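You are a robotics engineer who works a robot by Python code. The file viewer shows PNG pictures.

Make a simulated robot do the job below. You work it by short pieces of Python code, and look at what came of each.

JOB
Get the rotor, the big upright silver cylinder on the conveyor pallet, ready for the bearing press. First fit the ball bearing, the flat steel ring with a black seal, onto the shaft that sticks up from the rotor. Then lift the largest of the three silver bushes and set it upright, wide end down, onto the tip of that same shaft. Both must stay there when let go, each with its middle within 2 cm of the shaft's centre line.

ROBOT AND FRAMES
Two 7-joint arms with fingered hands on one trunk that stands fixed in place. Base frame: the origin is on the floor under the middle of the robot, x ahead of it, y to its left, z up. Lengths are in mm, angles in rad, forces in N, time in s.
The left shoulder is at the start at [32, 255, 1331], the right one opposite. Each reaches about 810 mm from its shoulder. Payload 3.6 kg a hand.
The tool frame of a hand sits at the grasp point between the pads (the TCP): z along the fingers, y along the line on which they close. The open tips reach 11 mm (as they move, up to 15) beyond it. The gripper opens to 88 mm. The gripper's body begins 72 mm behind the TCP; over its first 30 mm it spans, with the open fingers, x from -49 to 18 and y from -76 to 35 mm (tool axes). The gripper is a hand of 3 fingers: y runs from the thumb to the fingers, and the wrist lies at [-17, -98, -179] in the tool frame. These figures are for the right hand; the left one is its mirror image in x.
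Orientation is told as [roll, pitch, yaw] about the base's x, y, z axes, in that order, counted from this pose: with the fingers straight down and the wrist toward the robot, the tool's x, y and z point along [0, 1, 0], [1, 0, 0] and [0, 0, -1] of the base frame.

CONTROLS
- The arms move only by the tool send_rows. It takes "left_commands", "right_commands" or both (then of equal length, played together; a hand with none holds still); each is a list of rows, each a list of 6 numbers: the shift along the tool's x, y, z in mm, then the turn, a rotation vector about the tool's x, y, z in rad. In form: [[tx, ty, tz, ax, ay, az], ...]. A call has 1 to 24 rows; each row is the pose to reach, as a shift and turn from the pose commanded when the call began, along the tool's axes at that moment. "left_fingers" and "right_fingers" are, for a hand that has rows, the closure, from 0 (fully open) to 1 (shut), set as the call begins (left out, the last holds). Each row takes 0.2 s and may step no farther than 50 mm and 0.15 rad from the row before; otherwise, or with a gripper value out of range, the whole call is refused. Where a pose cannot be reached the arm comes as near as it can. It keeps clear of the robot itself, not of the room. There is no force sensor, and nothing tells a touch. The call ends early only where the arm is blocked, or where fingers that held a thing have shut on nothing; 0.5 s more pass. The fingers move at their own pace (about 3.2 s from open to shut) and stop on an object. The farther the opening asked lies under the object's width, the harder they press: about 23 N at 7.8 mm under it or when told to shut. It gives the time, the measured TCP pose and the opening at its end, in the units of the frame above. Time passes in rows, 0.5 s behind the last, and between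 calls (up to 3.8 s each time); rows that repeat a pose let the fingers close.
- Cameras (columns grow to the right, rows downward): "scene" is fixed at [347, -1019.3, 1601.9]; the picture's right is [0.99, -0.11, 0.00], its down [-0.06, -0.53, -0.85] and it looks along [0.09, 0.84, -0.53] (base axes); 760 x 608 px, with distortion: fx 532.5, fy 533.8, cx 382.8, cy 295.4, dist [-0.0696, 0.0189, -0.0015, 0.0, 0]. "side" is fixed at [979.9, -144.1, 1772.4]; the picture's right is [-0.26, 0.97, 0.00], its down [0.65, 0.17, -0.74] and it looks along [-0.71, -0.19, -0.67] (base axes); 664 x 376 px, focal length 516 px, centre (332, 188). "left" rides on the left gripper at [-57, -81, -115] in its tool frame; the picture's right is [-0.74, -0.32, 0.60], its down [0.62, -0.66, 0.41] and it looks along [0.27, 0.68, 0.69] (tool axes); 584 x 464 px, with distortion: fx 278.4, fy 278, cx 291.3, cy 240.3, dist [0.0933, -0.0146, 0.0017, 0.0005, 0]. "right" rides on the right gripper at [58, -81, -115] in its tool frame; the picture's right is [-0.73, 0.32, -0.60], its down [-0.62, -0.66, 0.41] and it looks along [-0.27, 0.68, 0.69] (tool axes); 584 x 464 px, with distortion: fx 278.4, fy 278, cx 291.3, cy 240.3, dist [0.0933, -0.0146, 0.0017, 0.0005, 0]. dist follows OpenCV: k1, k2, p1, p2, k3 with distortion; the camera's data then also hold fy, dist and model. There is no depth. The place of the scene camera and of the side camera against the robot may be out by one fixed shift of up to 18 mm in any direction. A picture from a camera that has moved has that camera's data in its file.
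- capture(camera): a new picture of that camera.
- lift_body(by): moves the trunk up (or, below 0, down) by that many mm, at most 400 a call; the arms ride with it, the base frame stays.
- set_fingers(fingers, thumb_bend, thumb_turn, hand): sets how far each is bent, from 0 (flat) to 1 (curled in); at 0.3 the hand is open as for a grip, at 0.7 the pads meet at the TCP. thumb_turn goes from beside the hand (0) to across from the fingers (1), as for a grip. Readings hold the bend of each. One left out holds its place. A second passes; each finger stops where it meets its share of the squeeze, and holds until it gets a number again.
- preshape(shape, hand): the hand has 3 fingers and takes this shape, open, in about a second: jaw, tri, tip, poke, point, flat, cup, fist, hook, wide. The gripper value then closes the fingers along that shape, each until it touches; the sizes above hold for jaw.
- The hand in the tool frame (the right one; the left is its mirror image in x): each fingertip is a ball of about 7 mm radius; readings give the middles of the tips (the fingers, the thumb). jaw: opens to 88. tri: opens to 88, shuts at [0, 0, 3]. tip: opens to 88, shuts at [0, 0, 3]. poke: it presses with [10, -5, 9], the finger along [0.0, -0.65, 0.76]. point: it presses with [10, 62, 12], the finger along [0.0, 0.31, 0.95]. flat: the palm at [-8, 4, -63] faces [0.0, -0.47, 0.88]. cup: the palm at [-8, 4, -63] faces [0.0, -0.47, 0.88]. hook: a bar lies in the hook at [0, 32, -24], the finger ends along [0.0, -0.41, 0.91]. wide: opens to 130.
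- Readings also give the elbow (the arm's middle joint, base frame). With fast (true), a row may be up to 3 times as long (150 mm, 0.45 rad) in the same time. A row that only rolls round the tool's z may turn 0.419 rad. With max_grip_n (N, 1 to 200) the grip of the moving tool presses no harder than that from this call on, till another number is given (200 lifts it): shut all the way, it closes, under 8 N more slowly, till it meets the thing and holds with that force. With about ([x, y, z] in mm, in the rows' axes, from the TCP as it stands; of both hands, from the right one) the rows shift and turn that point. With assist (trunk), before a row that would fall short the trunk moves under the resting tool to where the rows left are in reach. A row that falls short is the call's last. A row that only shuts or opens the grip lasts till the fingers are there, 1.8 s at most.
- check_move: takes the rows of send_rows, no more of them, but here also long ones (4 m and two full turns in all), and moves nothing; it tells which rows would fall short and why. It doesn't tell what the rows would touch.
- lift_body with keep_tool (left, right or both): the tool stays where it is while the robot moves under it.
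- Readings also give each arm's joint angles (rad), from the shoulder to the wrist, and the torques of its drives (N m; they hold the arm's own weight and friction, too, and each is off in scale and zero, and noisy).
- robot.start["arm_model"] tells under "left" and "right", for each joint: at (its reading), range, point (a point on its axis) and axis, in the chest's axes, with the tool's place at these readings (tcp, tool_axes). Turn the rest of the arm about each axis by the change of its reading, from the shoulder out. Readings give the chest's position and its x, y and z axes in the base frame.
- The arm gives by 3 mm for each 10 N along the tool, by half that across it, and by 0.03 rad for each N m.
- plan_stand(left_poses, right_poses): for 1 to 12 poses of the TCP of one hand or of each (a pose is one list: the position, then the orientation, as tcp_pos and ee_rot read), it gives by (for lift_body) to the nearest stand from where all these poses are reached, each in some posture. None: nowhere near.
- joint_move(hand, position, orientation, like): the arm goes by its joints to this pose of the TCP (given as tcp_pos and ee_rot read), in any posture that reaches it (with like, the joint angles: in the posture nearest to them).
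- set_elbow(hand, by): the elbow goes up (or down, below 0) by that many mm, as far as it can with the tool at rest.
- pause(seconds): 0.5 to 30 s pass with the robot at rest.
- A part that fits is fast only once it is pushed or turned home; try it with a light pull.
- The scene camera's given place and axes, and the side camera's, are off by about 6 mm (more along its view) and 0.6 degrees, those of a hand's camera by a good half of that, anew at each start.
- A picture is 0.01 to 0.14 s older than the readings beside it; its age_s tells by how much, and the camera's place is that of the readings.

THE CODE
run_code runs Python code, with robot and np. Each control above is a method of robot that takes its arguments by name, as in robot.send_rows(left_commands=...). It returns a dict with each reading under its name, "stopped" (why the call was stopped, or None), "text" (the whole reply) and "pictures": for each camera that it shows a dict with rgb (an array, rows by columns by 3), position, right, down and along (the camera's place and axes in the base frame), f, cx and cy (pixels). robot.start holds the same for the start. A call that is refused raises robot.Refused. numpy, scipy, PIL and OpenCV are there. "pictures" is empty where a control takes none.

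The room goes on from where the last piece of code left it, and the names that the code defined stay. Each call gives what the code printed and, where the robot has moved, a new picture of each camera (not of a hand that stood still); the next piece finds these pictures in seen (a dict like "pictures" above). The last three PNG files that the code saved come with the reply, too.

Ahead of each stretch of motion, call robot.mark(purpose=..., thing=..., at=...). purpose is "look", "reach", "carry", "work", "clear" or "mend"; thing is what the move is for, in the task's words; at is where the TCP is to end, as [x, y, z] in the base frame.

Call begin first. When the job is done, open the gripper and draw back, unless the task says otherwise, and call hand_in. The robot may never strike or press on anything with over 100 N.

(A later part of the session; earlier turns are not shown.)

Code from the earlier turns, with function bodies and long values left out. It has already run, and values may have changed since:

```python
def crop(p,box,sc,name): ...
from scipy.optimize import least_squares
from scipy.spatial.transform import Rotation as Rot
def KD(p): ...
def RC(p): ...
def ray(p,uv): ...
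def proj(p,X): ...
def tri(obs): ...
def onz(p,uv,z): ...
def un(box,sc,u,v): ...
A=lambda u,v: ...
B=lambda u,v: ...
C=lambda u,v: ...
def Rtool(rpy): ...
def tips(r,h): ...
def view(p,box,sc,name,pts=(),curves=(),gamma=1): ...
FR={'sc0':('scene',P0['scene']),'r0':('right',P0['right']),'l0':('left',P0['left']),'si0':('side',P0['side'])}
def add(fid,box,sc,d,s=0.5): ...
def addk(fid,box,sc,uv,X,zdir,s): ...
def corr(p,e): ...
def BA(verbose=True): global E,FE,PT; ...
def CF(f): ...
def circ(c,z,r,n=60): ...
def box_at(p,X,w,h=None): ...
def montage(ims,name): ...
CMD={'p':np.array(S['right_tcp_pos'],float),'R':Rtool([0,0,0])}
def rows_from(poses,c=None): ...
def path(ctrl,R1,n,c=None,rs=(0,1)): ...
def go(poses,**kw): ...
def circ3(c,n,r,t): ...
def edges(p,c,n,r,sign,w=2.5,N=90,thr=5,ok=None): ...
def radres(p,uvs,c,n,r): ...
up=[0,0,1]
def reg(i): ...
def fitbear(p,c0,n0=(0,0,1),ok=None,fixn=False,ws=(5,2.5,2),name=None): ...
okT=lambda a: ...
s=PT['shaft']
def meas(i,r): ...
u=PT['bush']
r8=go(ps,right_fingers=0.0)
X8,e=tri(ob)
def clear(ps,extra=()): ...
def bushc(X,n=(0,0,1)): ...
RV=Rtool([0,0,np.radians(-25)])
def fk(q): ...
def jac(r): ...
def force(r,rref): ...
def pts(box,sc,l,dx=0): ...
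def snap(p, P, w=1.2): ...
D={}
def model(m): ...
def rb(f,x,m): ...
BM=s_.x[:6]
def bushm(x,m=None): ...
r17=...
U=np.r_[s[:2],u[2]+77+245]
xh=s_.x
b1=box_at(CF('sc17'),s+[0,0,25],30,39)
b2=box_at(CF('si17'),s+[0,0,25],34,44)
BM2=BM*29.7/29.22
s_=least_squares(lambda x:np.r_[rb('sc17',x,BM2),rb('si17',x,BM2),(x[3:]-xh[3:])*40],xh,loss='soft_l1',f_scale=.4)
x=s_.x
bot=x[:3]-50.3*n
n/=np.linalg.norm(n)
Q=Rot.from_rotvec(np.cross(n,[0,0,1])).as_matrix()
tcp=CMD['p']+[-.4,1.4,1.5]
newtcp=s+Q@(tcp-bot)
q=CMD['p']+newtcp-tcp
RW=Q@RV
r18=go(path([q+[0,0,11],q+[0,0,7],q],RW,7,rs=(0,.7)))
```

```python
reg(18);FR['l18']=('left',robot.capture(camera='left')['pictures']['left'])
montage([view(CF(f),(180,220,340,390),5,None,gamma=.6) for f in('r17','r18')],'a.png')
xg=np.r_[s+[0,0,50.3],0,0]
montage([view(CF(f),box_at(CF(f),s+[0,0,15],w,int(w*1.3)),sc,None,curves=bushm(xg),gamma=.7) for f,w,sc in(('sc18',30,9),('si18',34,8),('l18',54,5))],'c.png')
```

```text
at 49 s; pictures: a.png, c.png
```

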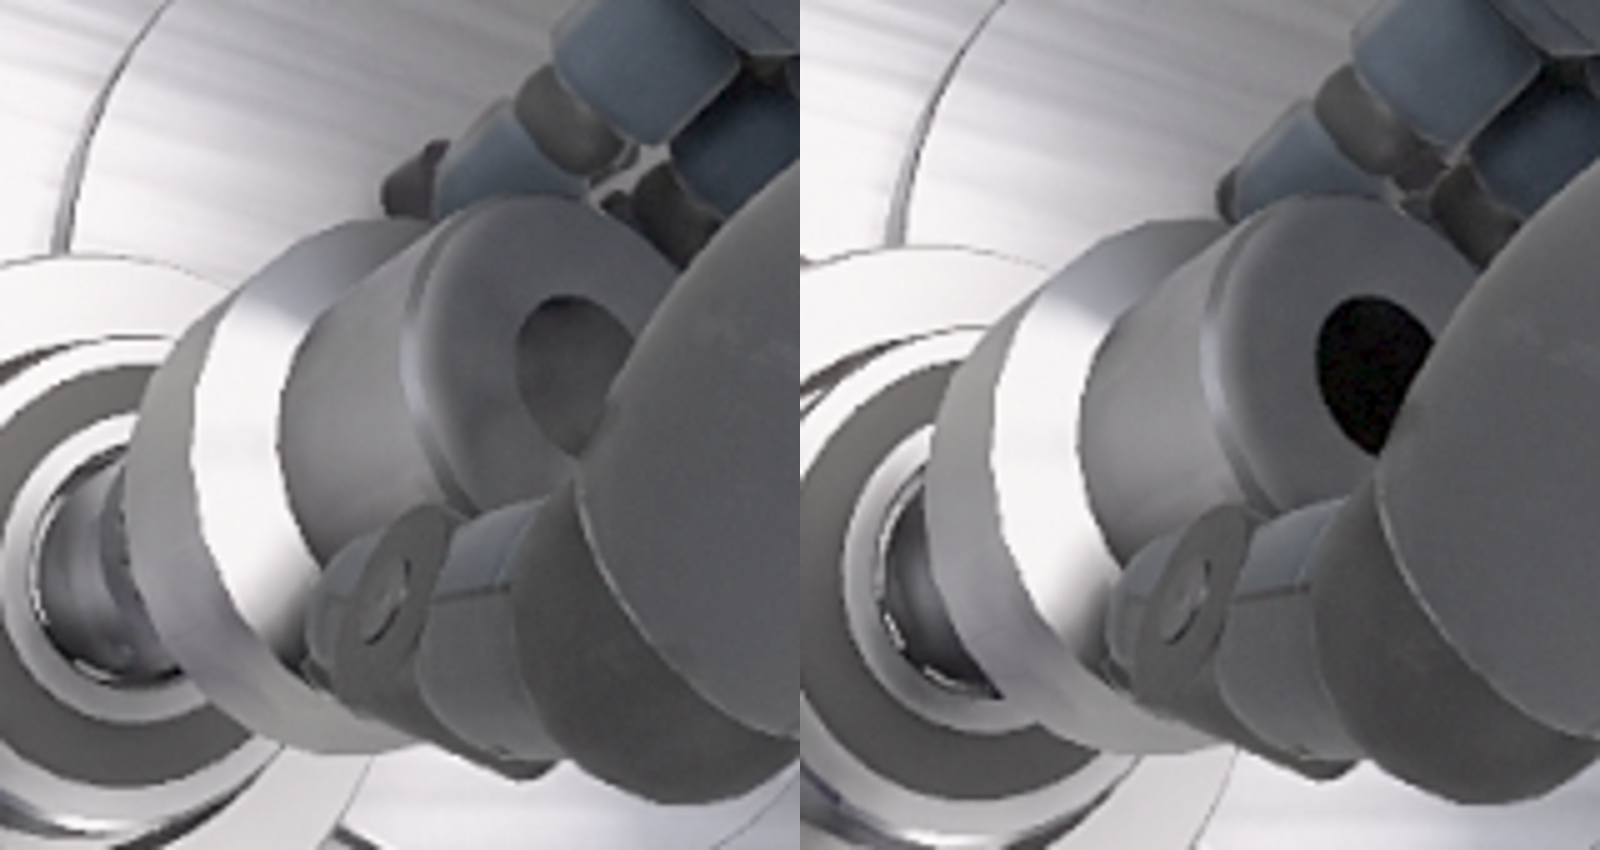

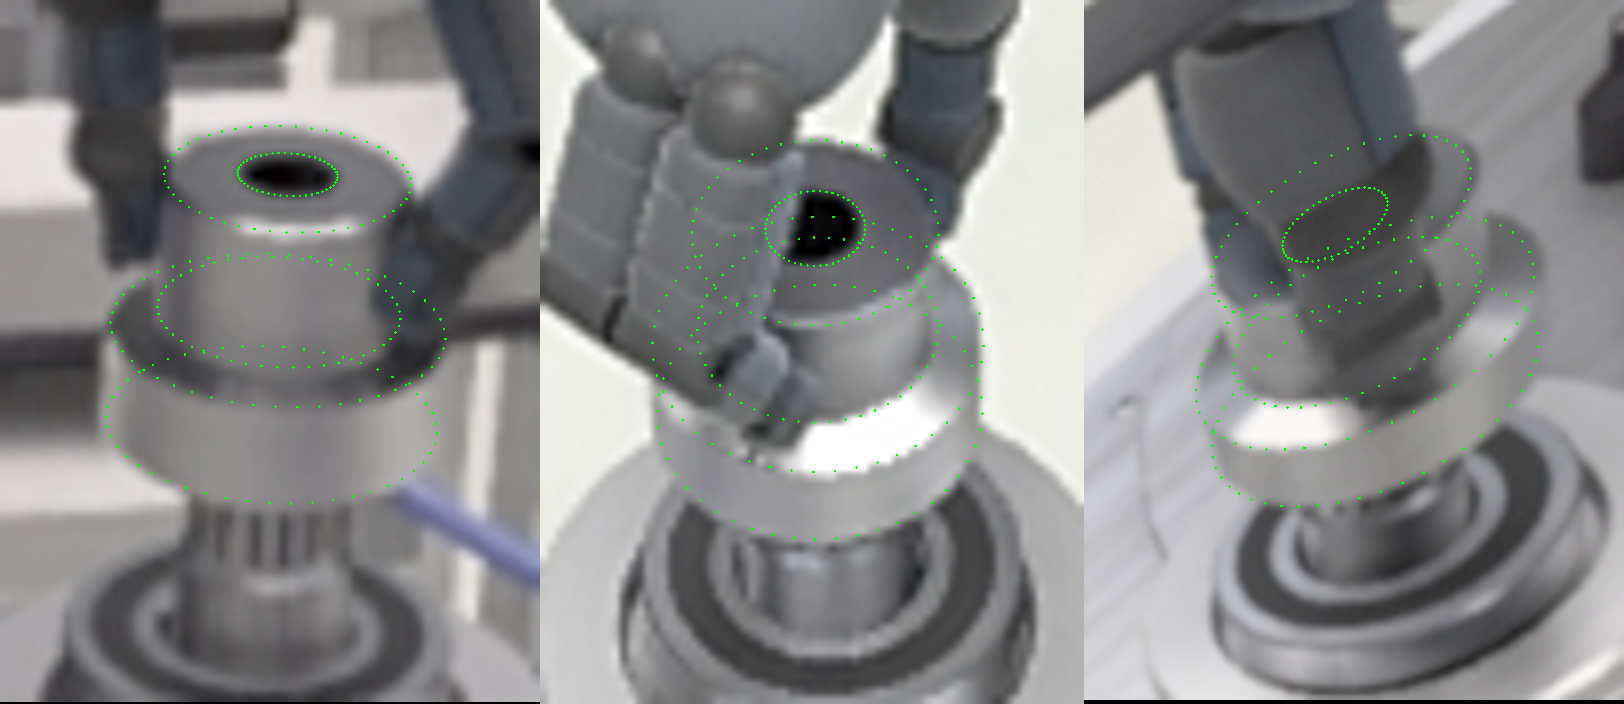

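```python
robot.mark(purpose='carry',thing='largest silver bush',at=[526.4,-279.3,1235])
r19=go(path([CMD['p']-[0,0,3]],RW,3))
print(force(r19,r8))
```

```text
stopped None cmd [ 526.971 -280.43  1232.443]
  t 50.6
  right_tcp_pos [526.3, -278.6, 1236.8]
  right_ee_rot [0.026, -0.002, -0.437]
  right_opening 28.8
  right_shape jaw
  right_bend [0.56, 0.6, 1.0]
  right_fingertips [[9.8, 22.4, 4.2], [-9.8, 23.2, 3.8], [0.0, -27.1, 2.6]]
  right_joint angles [1.412, 0.819, -1.038, 1.878, 0.895, -1.813, 1.246]
  right_joint torques [12.1, 1.84, 6.86, 0.75, -0.56, 0.26, 0.12]
  right_elbow [262.9, -465.4, 1300.3]
  chest position [16.6, -2.0, 1330.7]
(array([ 0.269, -0.389, -1.455]), array([ 0.101,  0.031,  0.009, -0.195,  0.024,  0.013, -0.017]))
at 51 s; pictures: scene, side
```

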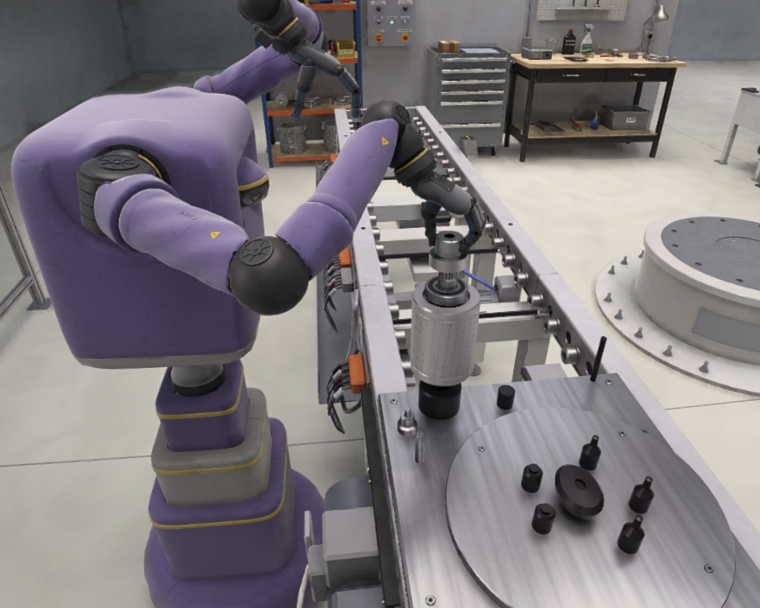

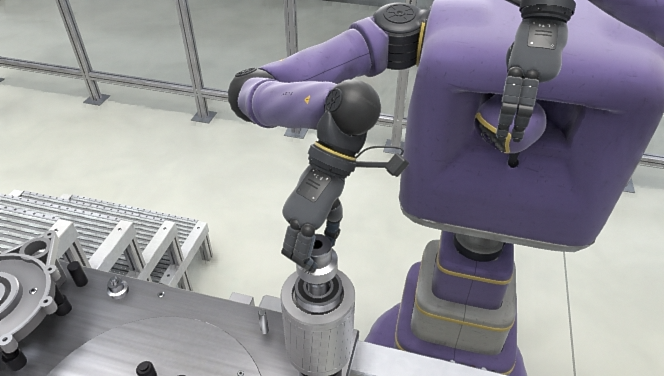

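```python
def look(i):
    reg(i);FR['l%d'%i]=('left',robot.capture(camera='left')['pictures']['left'])
    montage([view(CF(f),(180,220,340,390),5,None,gamma=.6) for f in('r18','r%d'%i)],'a.png')
    montage([view(CF(f%i),box_at(CF(f%i),s+[0,0,15],w,int(w*1.3)),sc,None,curves=bushm(xg),gamma=.7) for f,w,sc in(('sc%d',30,9),('si%d',34,8),('l%d',54,5))],'c.png')
look(19)
```

```text
at 51 s; pictures: a.png, c.png
```

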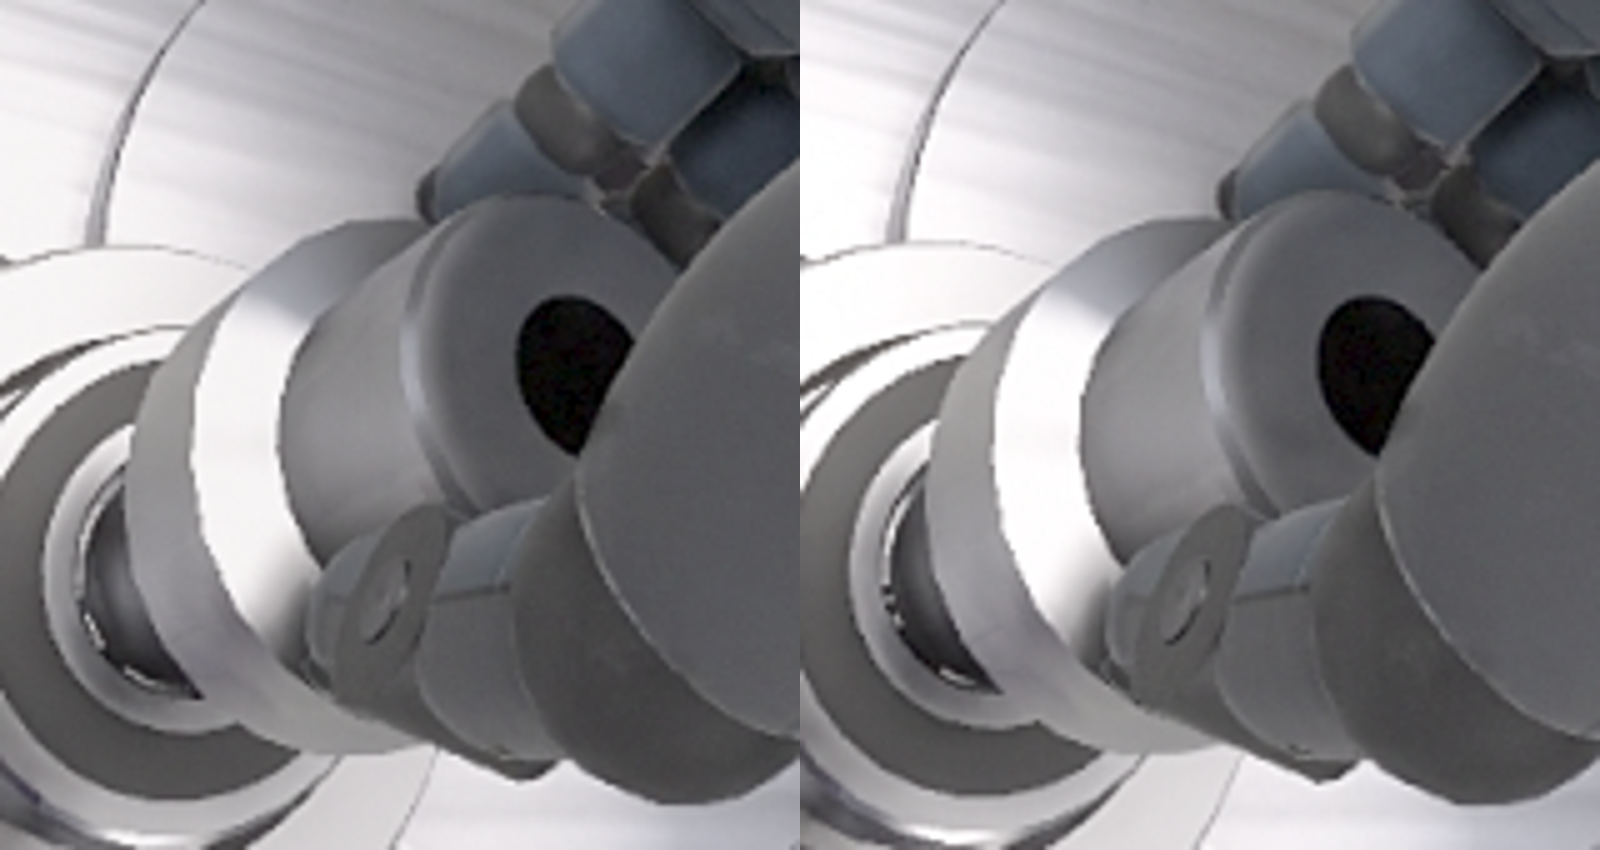

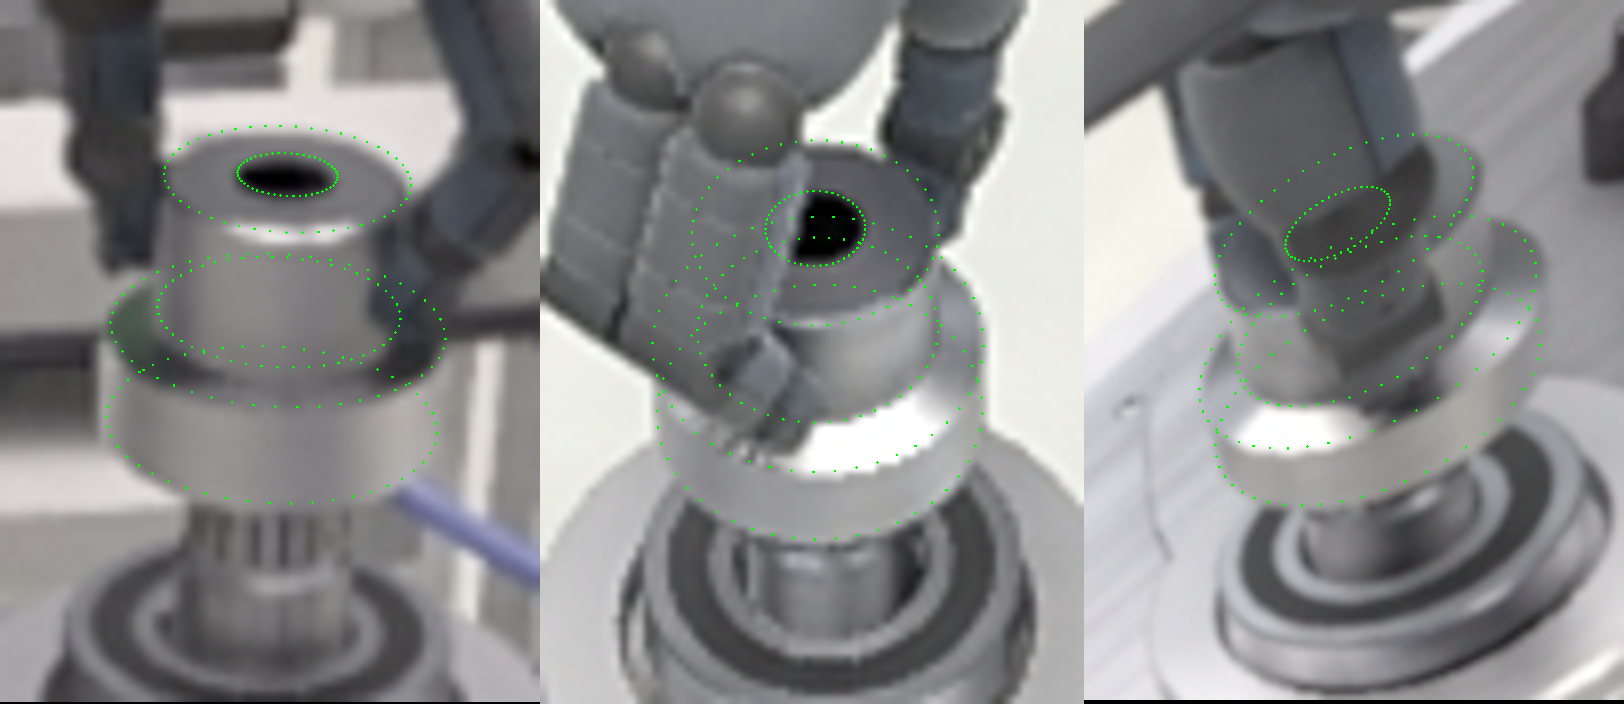

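```python
q=CMD['p'].copy()
end=np.array([440,-370,1335.])
c1={'p':q+[0,0,2],'R':RW}
ps=[(q,RW),(q+[0,0,1],RW),(q+[0,0,2],RW)]+path([q+[0,0,50],q+[0,0,95],end],RV,12,c=c1,rs=(.4,1))
print(np.array([p for p,R in ps]).round())
ck=robot.check_move(right_commands=rows_from(ps))['text'];print(ck)
if ck.startswith('every row'):
    robot.mark(purpose='clear',thing='largest silver bush',at=[float(v) for v in end])
    r20=go(ps,right_fingers=0.0)
```

```text
[[ 527. -280. 1232.]
 [ 527. -280. 1233.]
 [ 527. -280. 1234.]
 [ 527. -280. 1238.]
 [ 527. -280. 1247.]
 [ 526. -281. 1262.]
 [ 524. -284. 1281.]
 [ 516. -292. 1300.]
 [ 503. -305. 1315.]
 [ 487. -321. 1324.]
 [ 472. -337. 1330.]
 [ 459. -350. 1333.]
 [ 449. -361. 1334.]
 [ 442. -368. 1335.]
 [ 440. -370. 1335.]]
every row is in reach
right fingertips at the last pose, as now bent (base frame): [[464.0, -369.0, 1332.0], [456.0, -387.0, 1332.0], [415.0, -357.0, 1333.0]]
stopped None cmd [ 440. -370. 1335.]
  t 55.5
  right_tcp_pos [439.8, -368.7, 1337.6]
  right_ee_rot [0.0, 0.0, -0.436]
  right_opening 80.6
  right_shape jaw
  right_bend [0.3, 0.37, 0.98]
  right_fingertips [[9.6, 51.4, 3.3], [-10.0, 51.0, 2.9], [0.6, -50.7, 1.3]]
  right_joint angles [1.737, 1.147, -1.075, 2.018, 1.241, -1.892, 1.127]
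  right_joint torques [8.64, -1.05, 5.81, -0.89, -0.46, 0.16, 0.05]
  right_elbow [182.6, -529.3, 1366.2]
  chest position [16.3, -2.0, 1331.4]
at 56 s; pictures: scene, right, side
```

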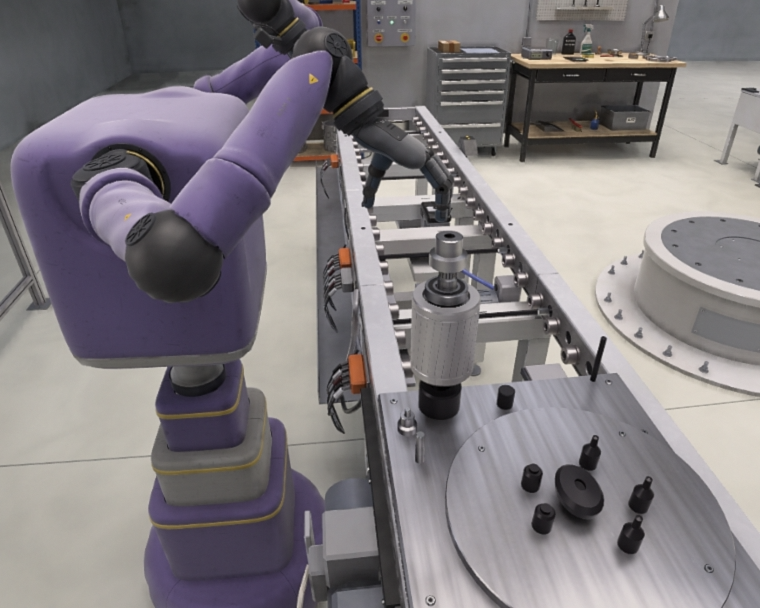

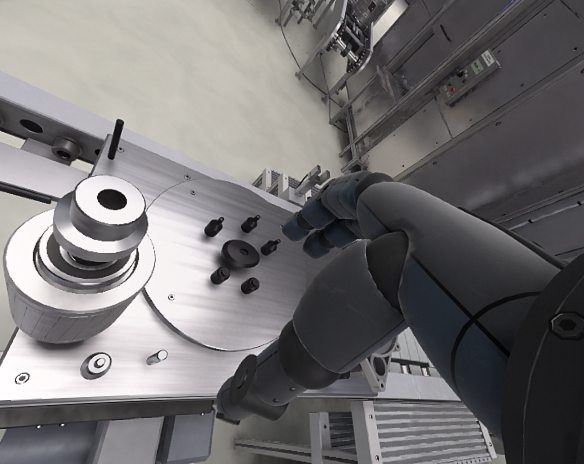

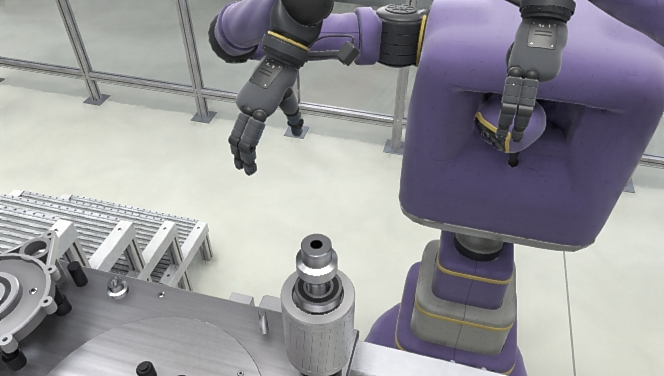

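```python
look(20)
x=xg.copy()
for f in('sc20','si20','l20'):
    p=CF(f);e=edges(p,x[:3],up,8.6,1,1.5,N=40)
    t_=least_squares(lambda y:radres(p,e,np.r_[y[:2],x[2]],up,y[2]),[*x[:2],8.6],loss='soft_l1',f_scale=.3).x
    D[f]=proj(p,np.r_[t_[:2],x[2]])[0]
X,e=tri([(CF(f),D[f]) for f in('sc20','si20')]);print('bush top',X,X-s,e)
ob=[]
for f in('sc20','si20'):
    y=fitbear(CF(f),X8,up,fixn=True,ws=(1.2,1.2))[0];ob.append((CF(f),proj(CF(f),y[:3])[0]))
X,e=tri(ob);print('bearing top',X,X-s,e)
montage([view(FR[f][1],(360,210,760,608),2,None) for f in('sc0','sc20')],'a.png')
montage([view(FR[f][1],(0,210,400,376),2,None) for f in('si0','si20')],'b.png')
```

```text
bush top [ 523.182 -280.616 1248.303] [-0.603 -0.405 49.726] [array([-0., -0.]), array([-0.,  0.])]
bearing top [ 523.839 -278.84  1157.385] [  0.054   1.371 -41.192] [array([-0., -0.]), array([-0.,  0.])]
at 58 s; pictures: c.png, a.png, b.png
```

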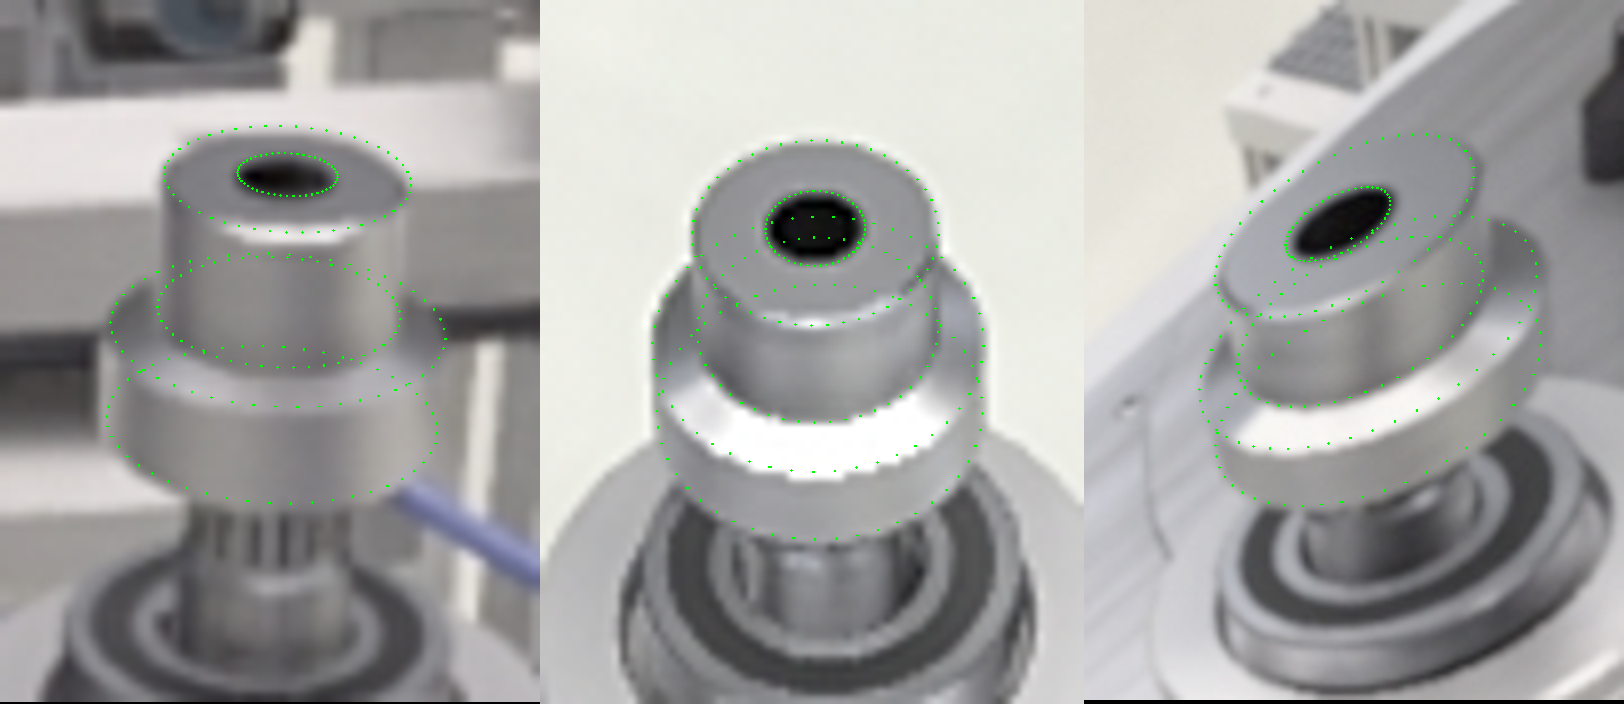

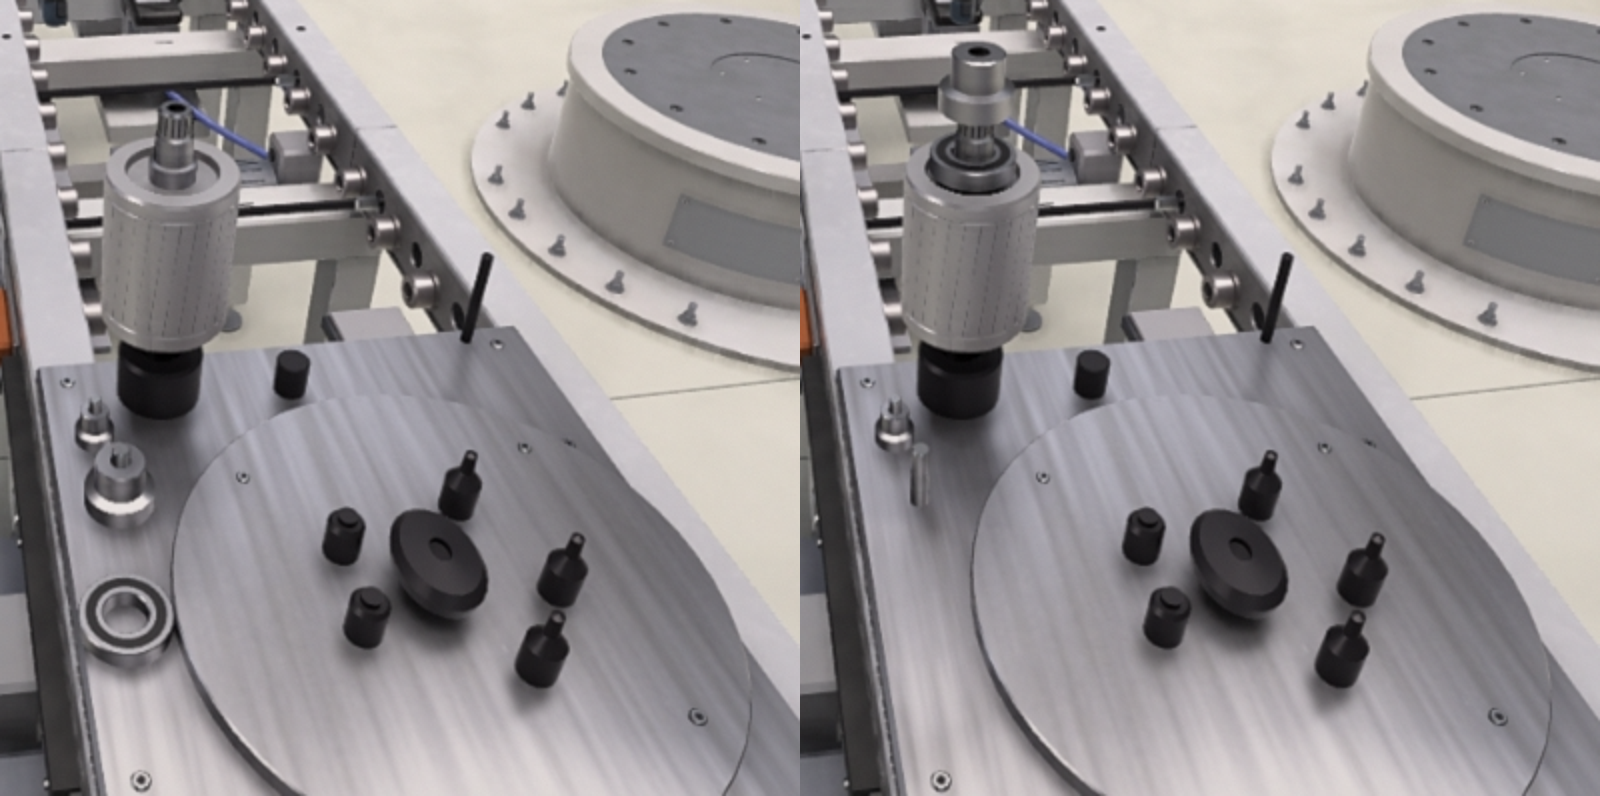

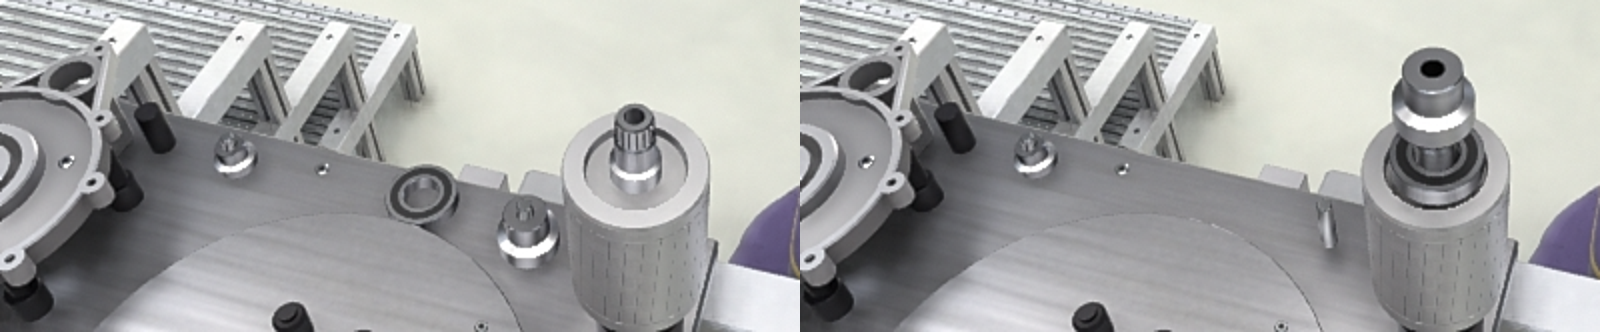

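Request:
hand_in()

```text
Handed in.
```

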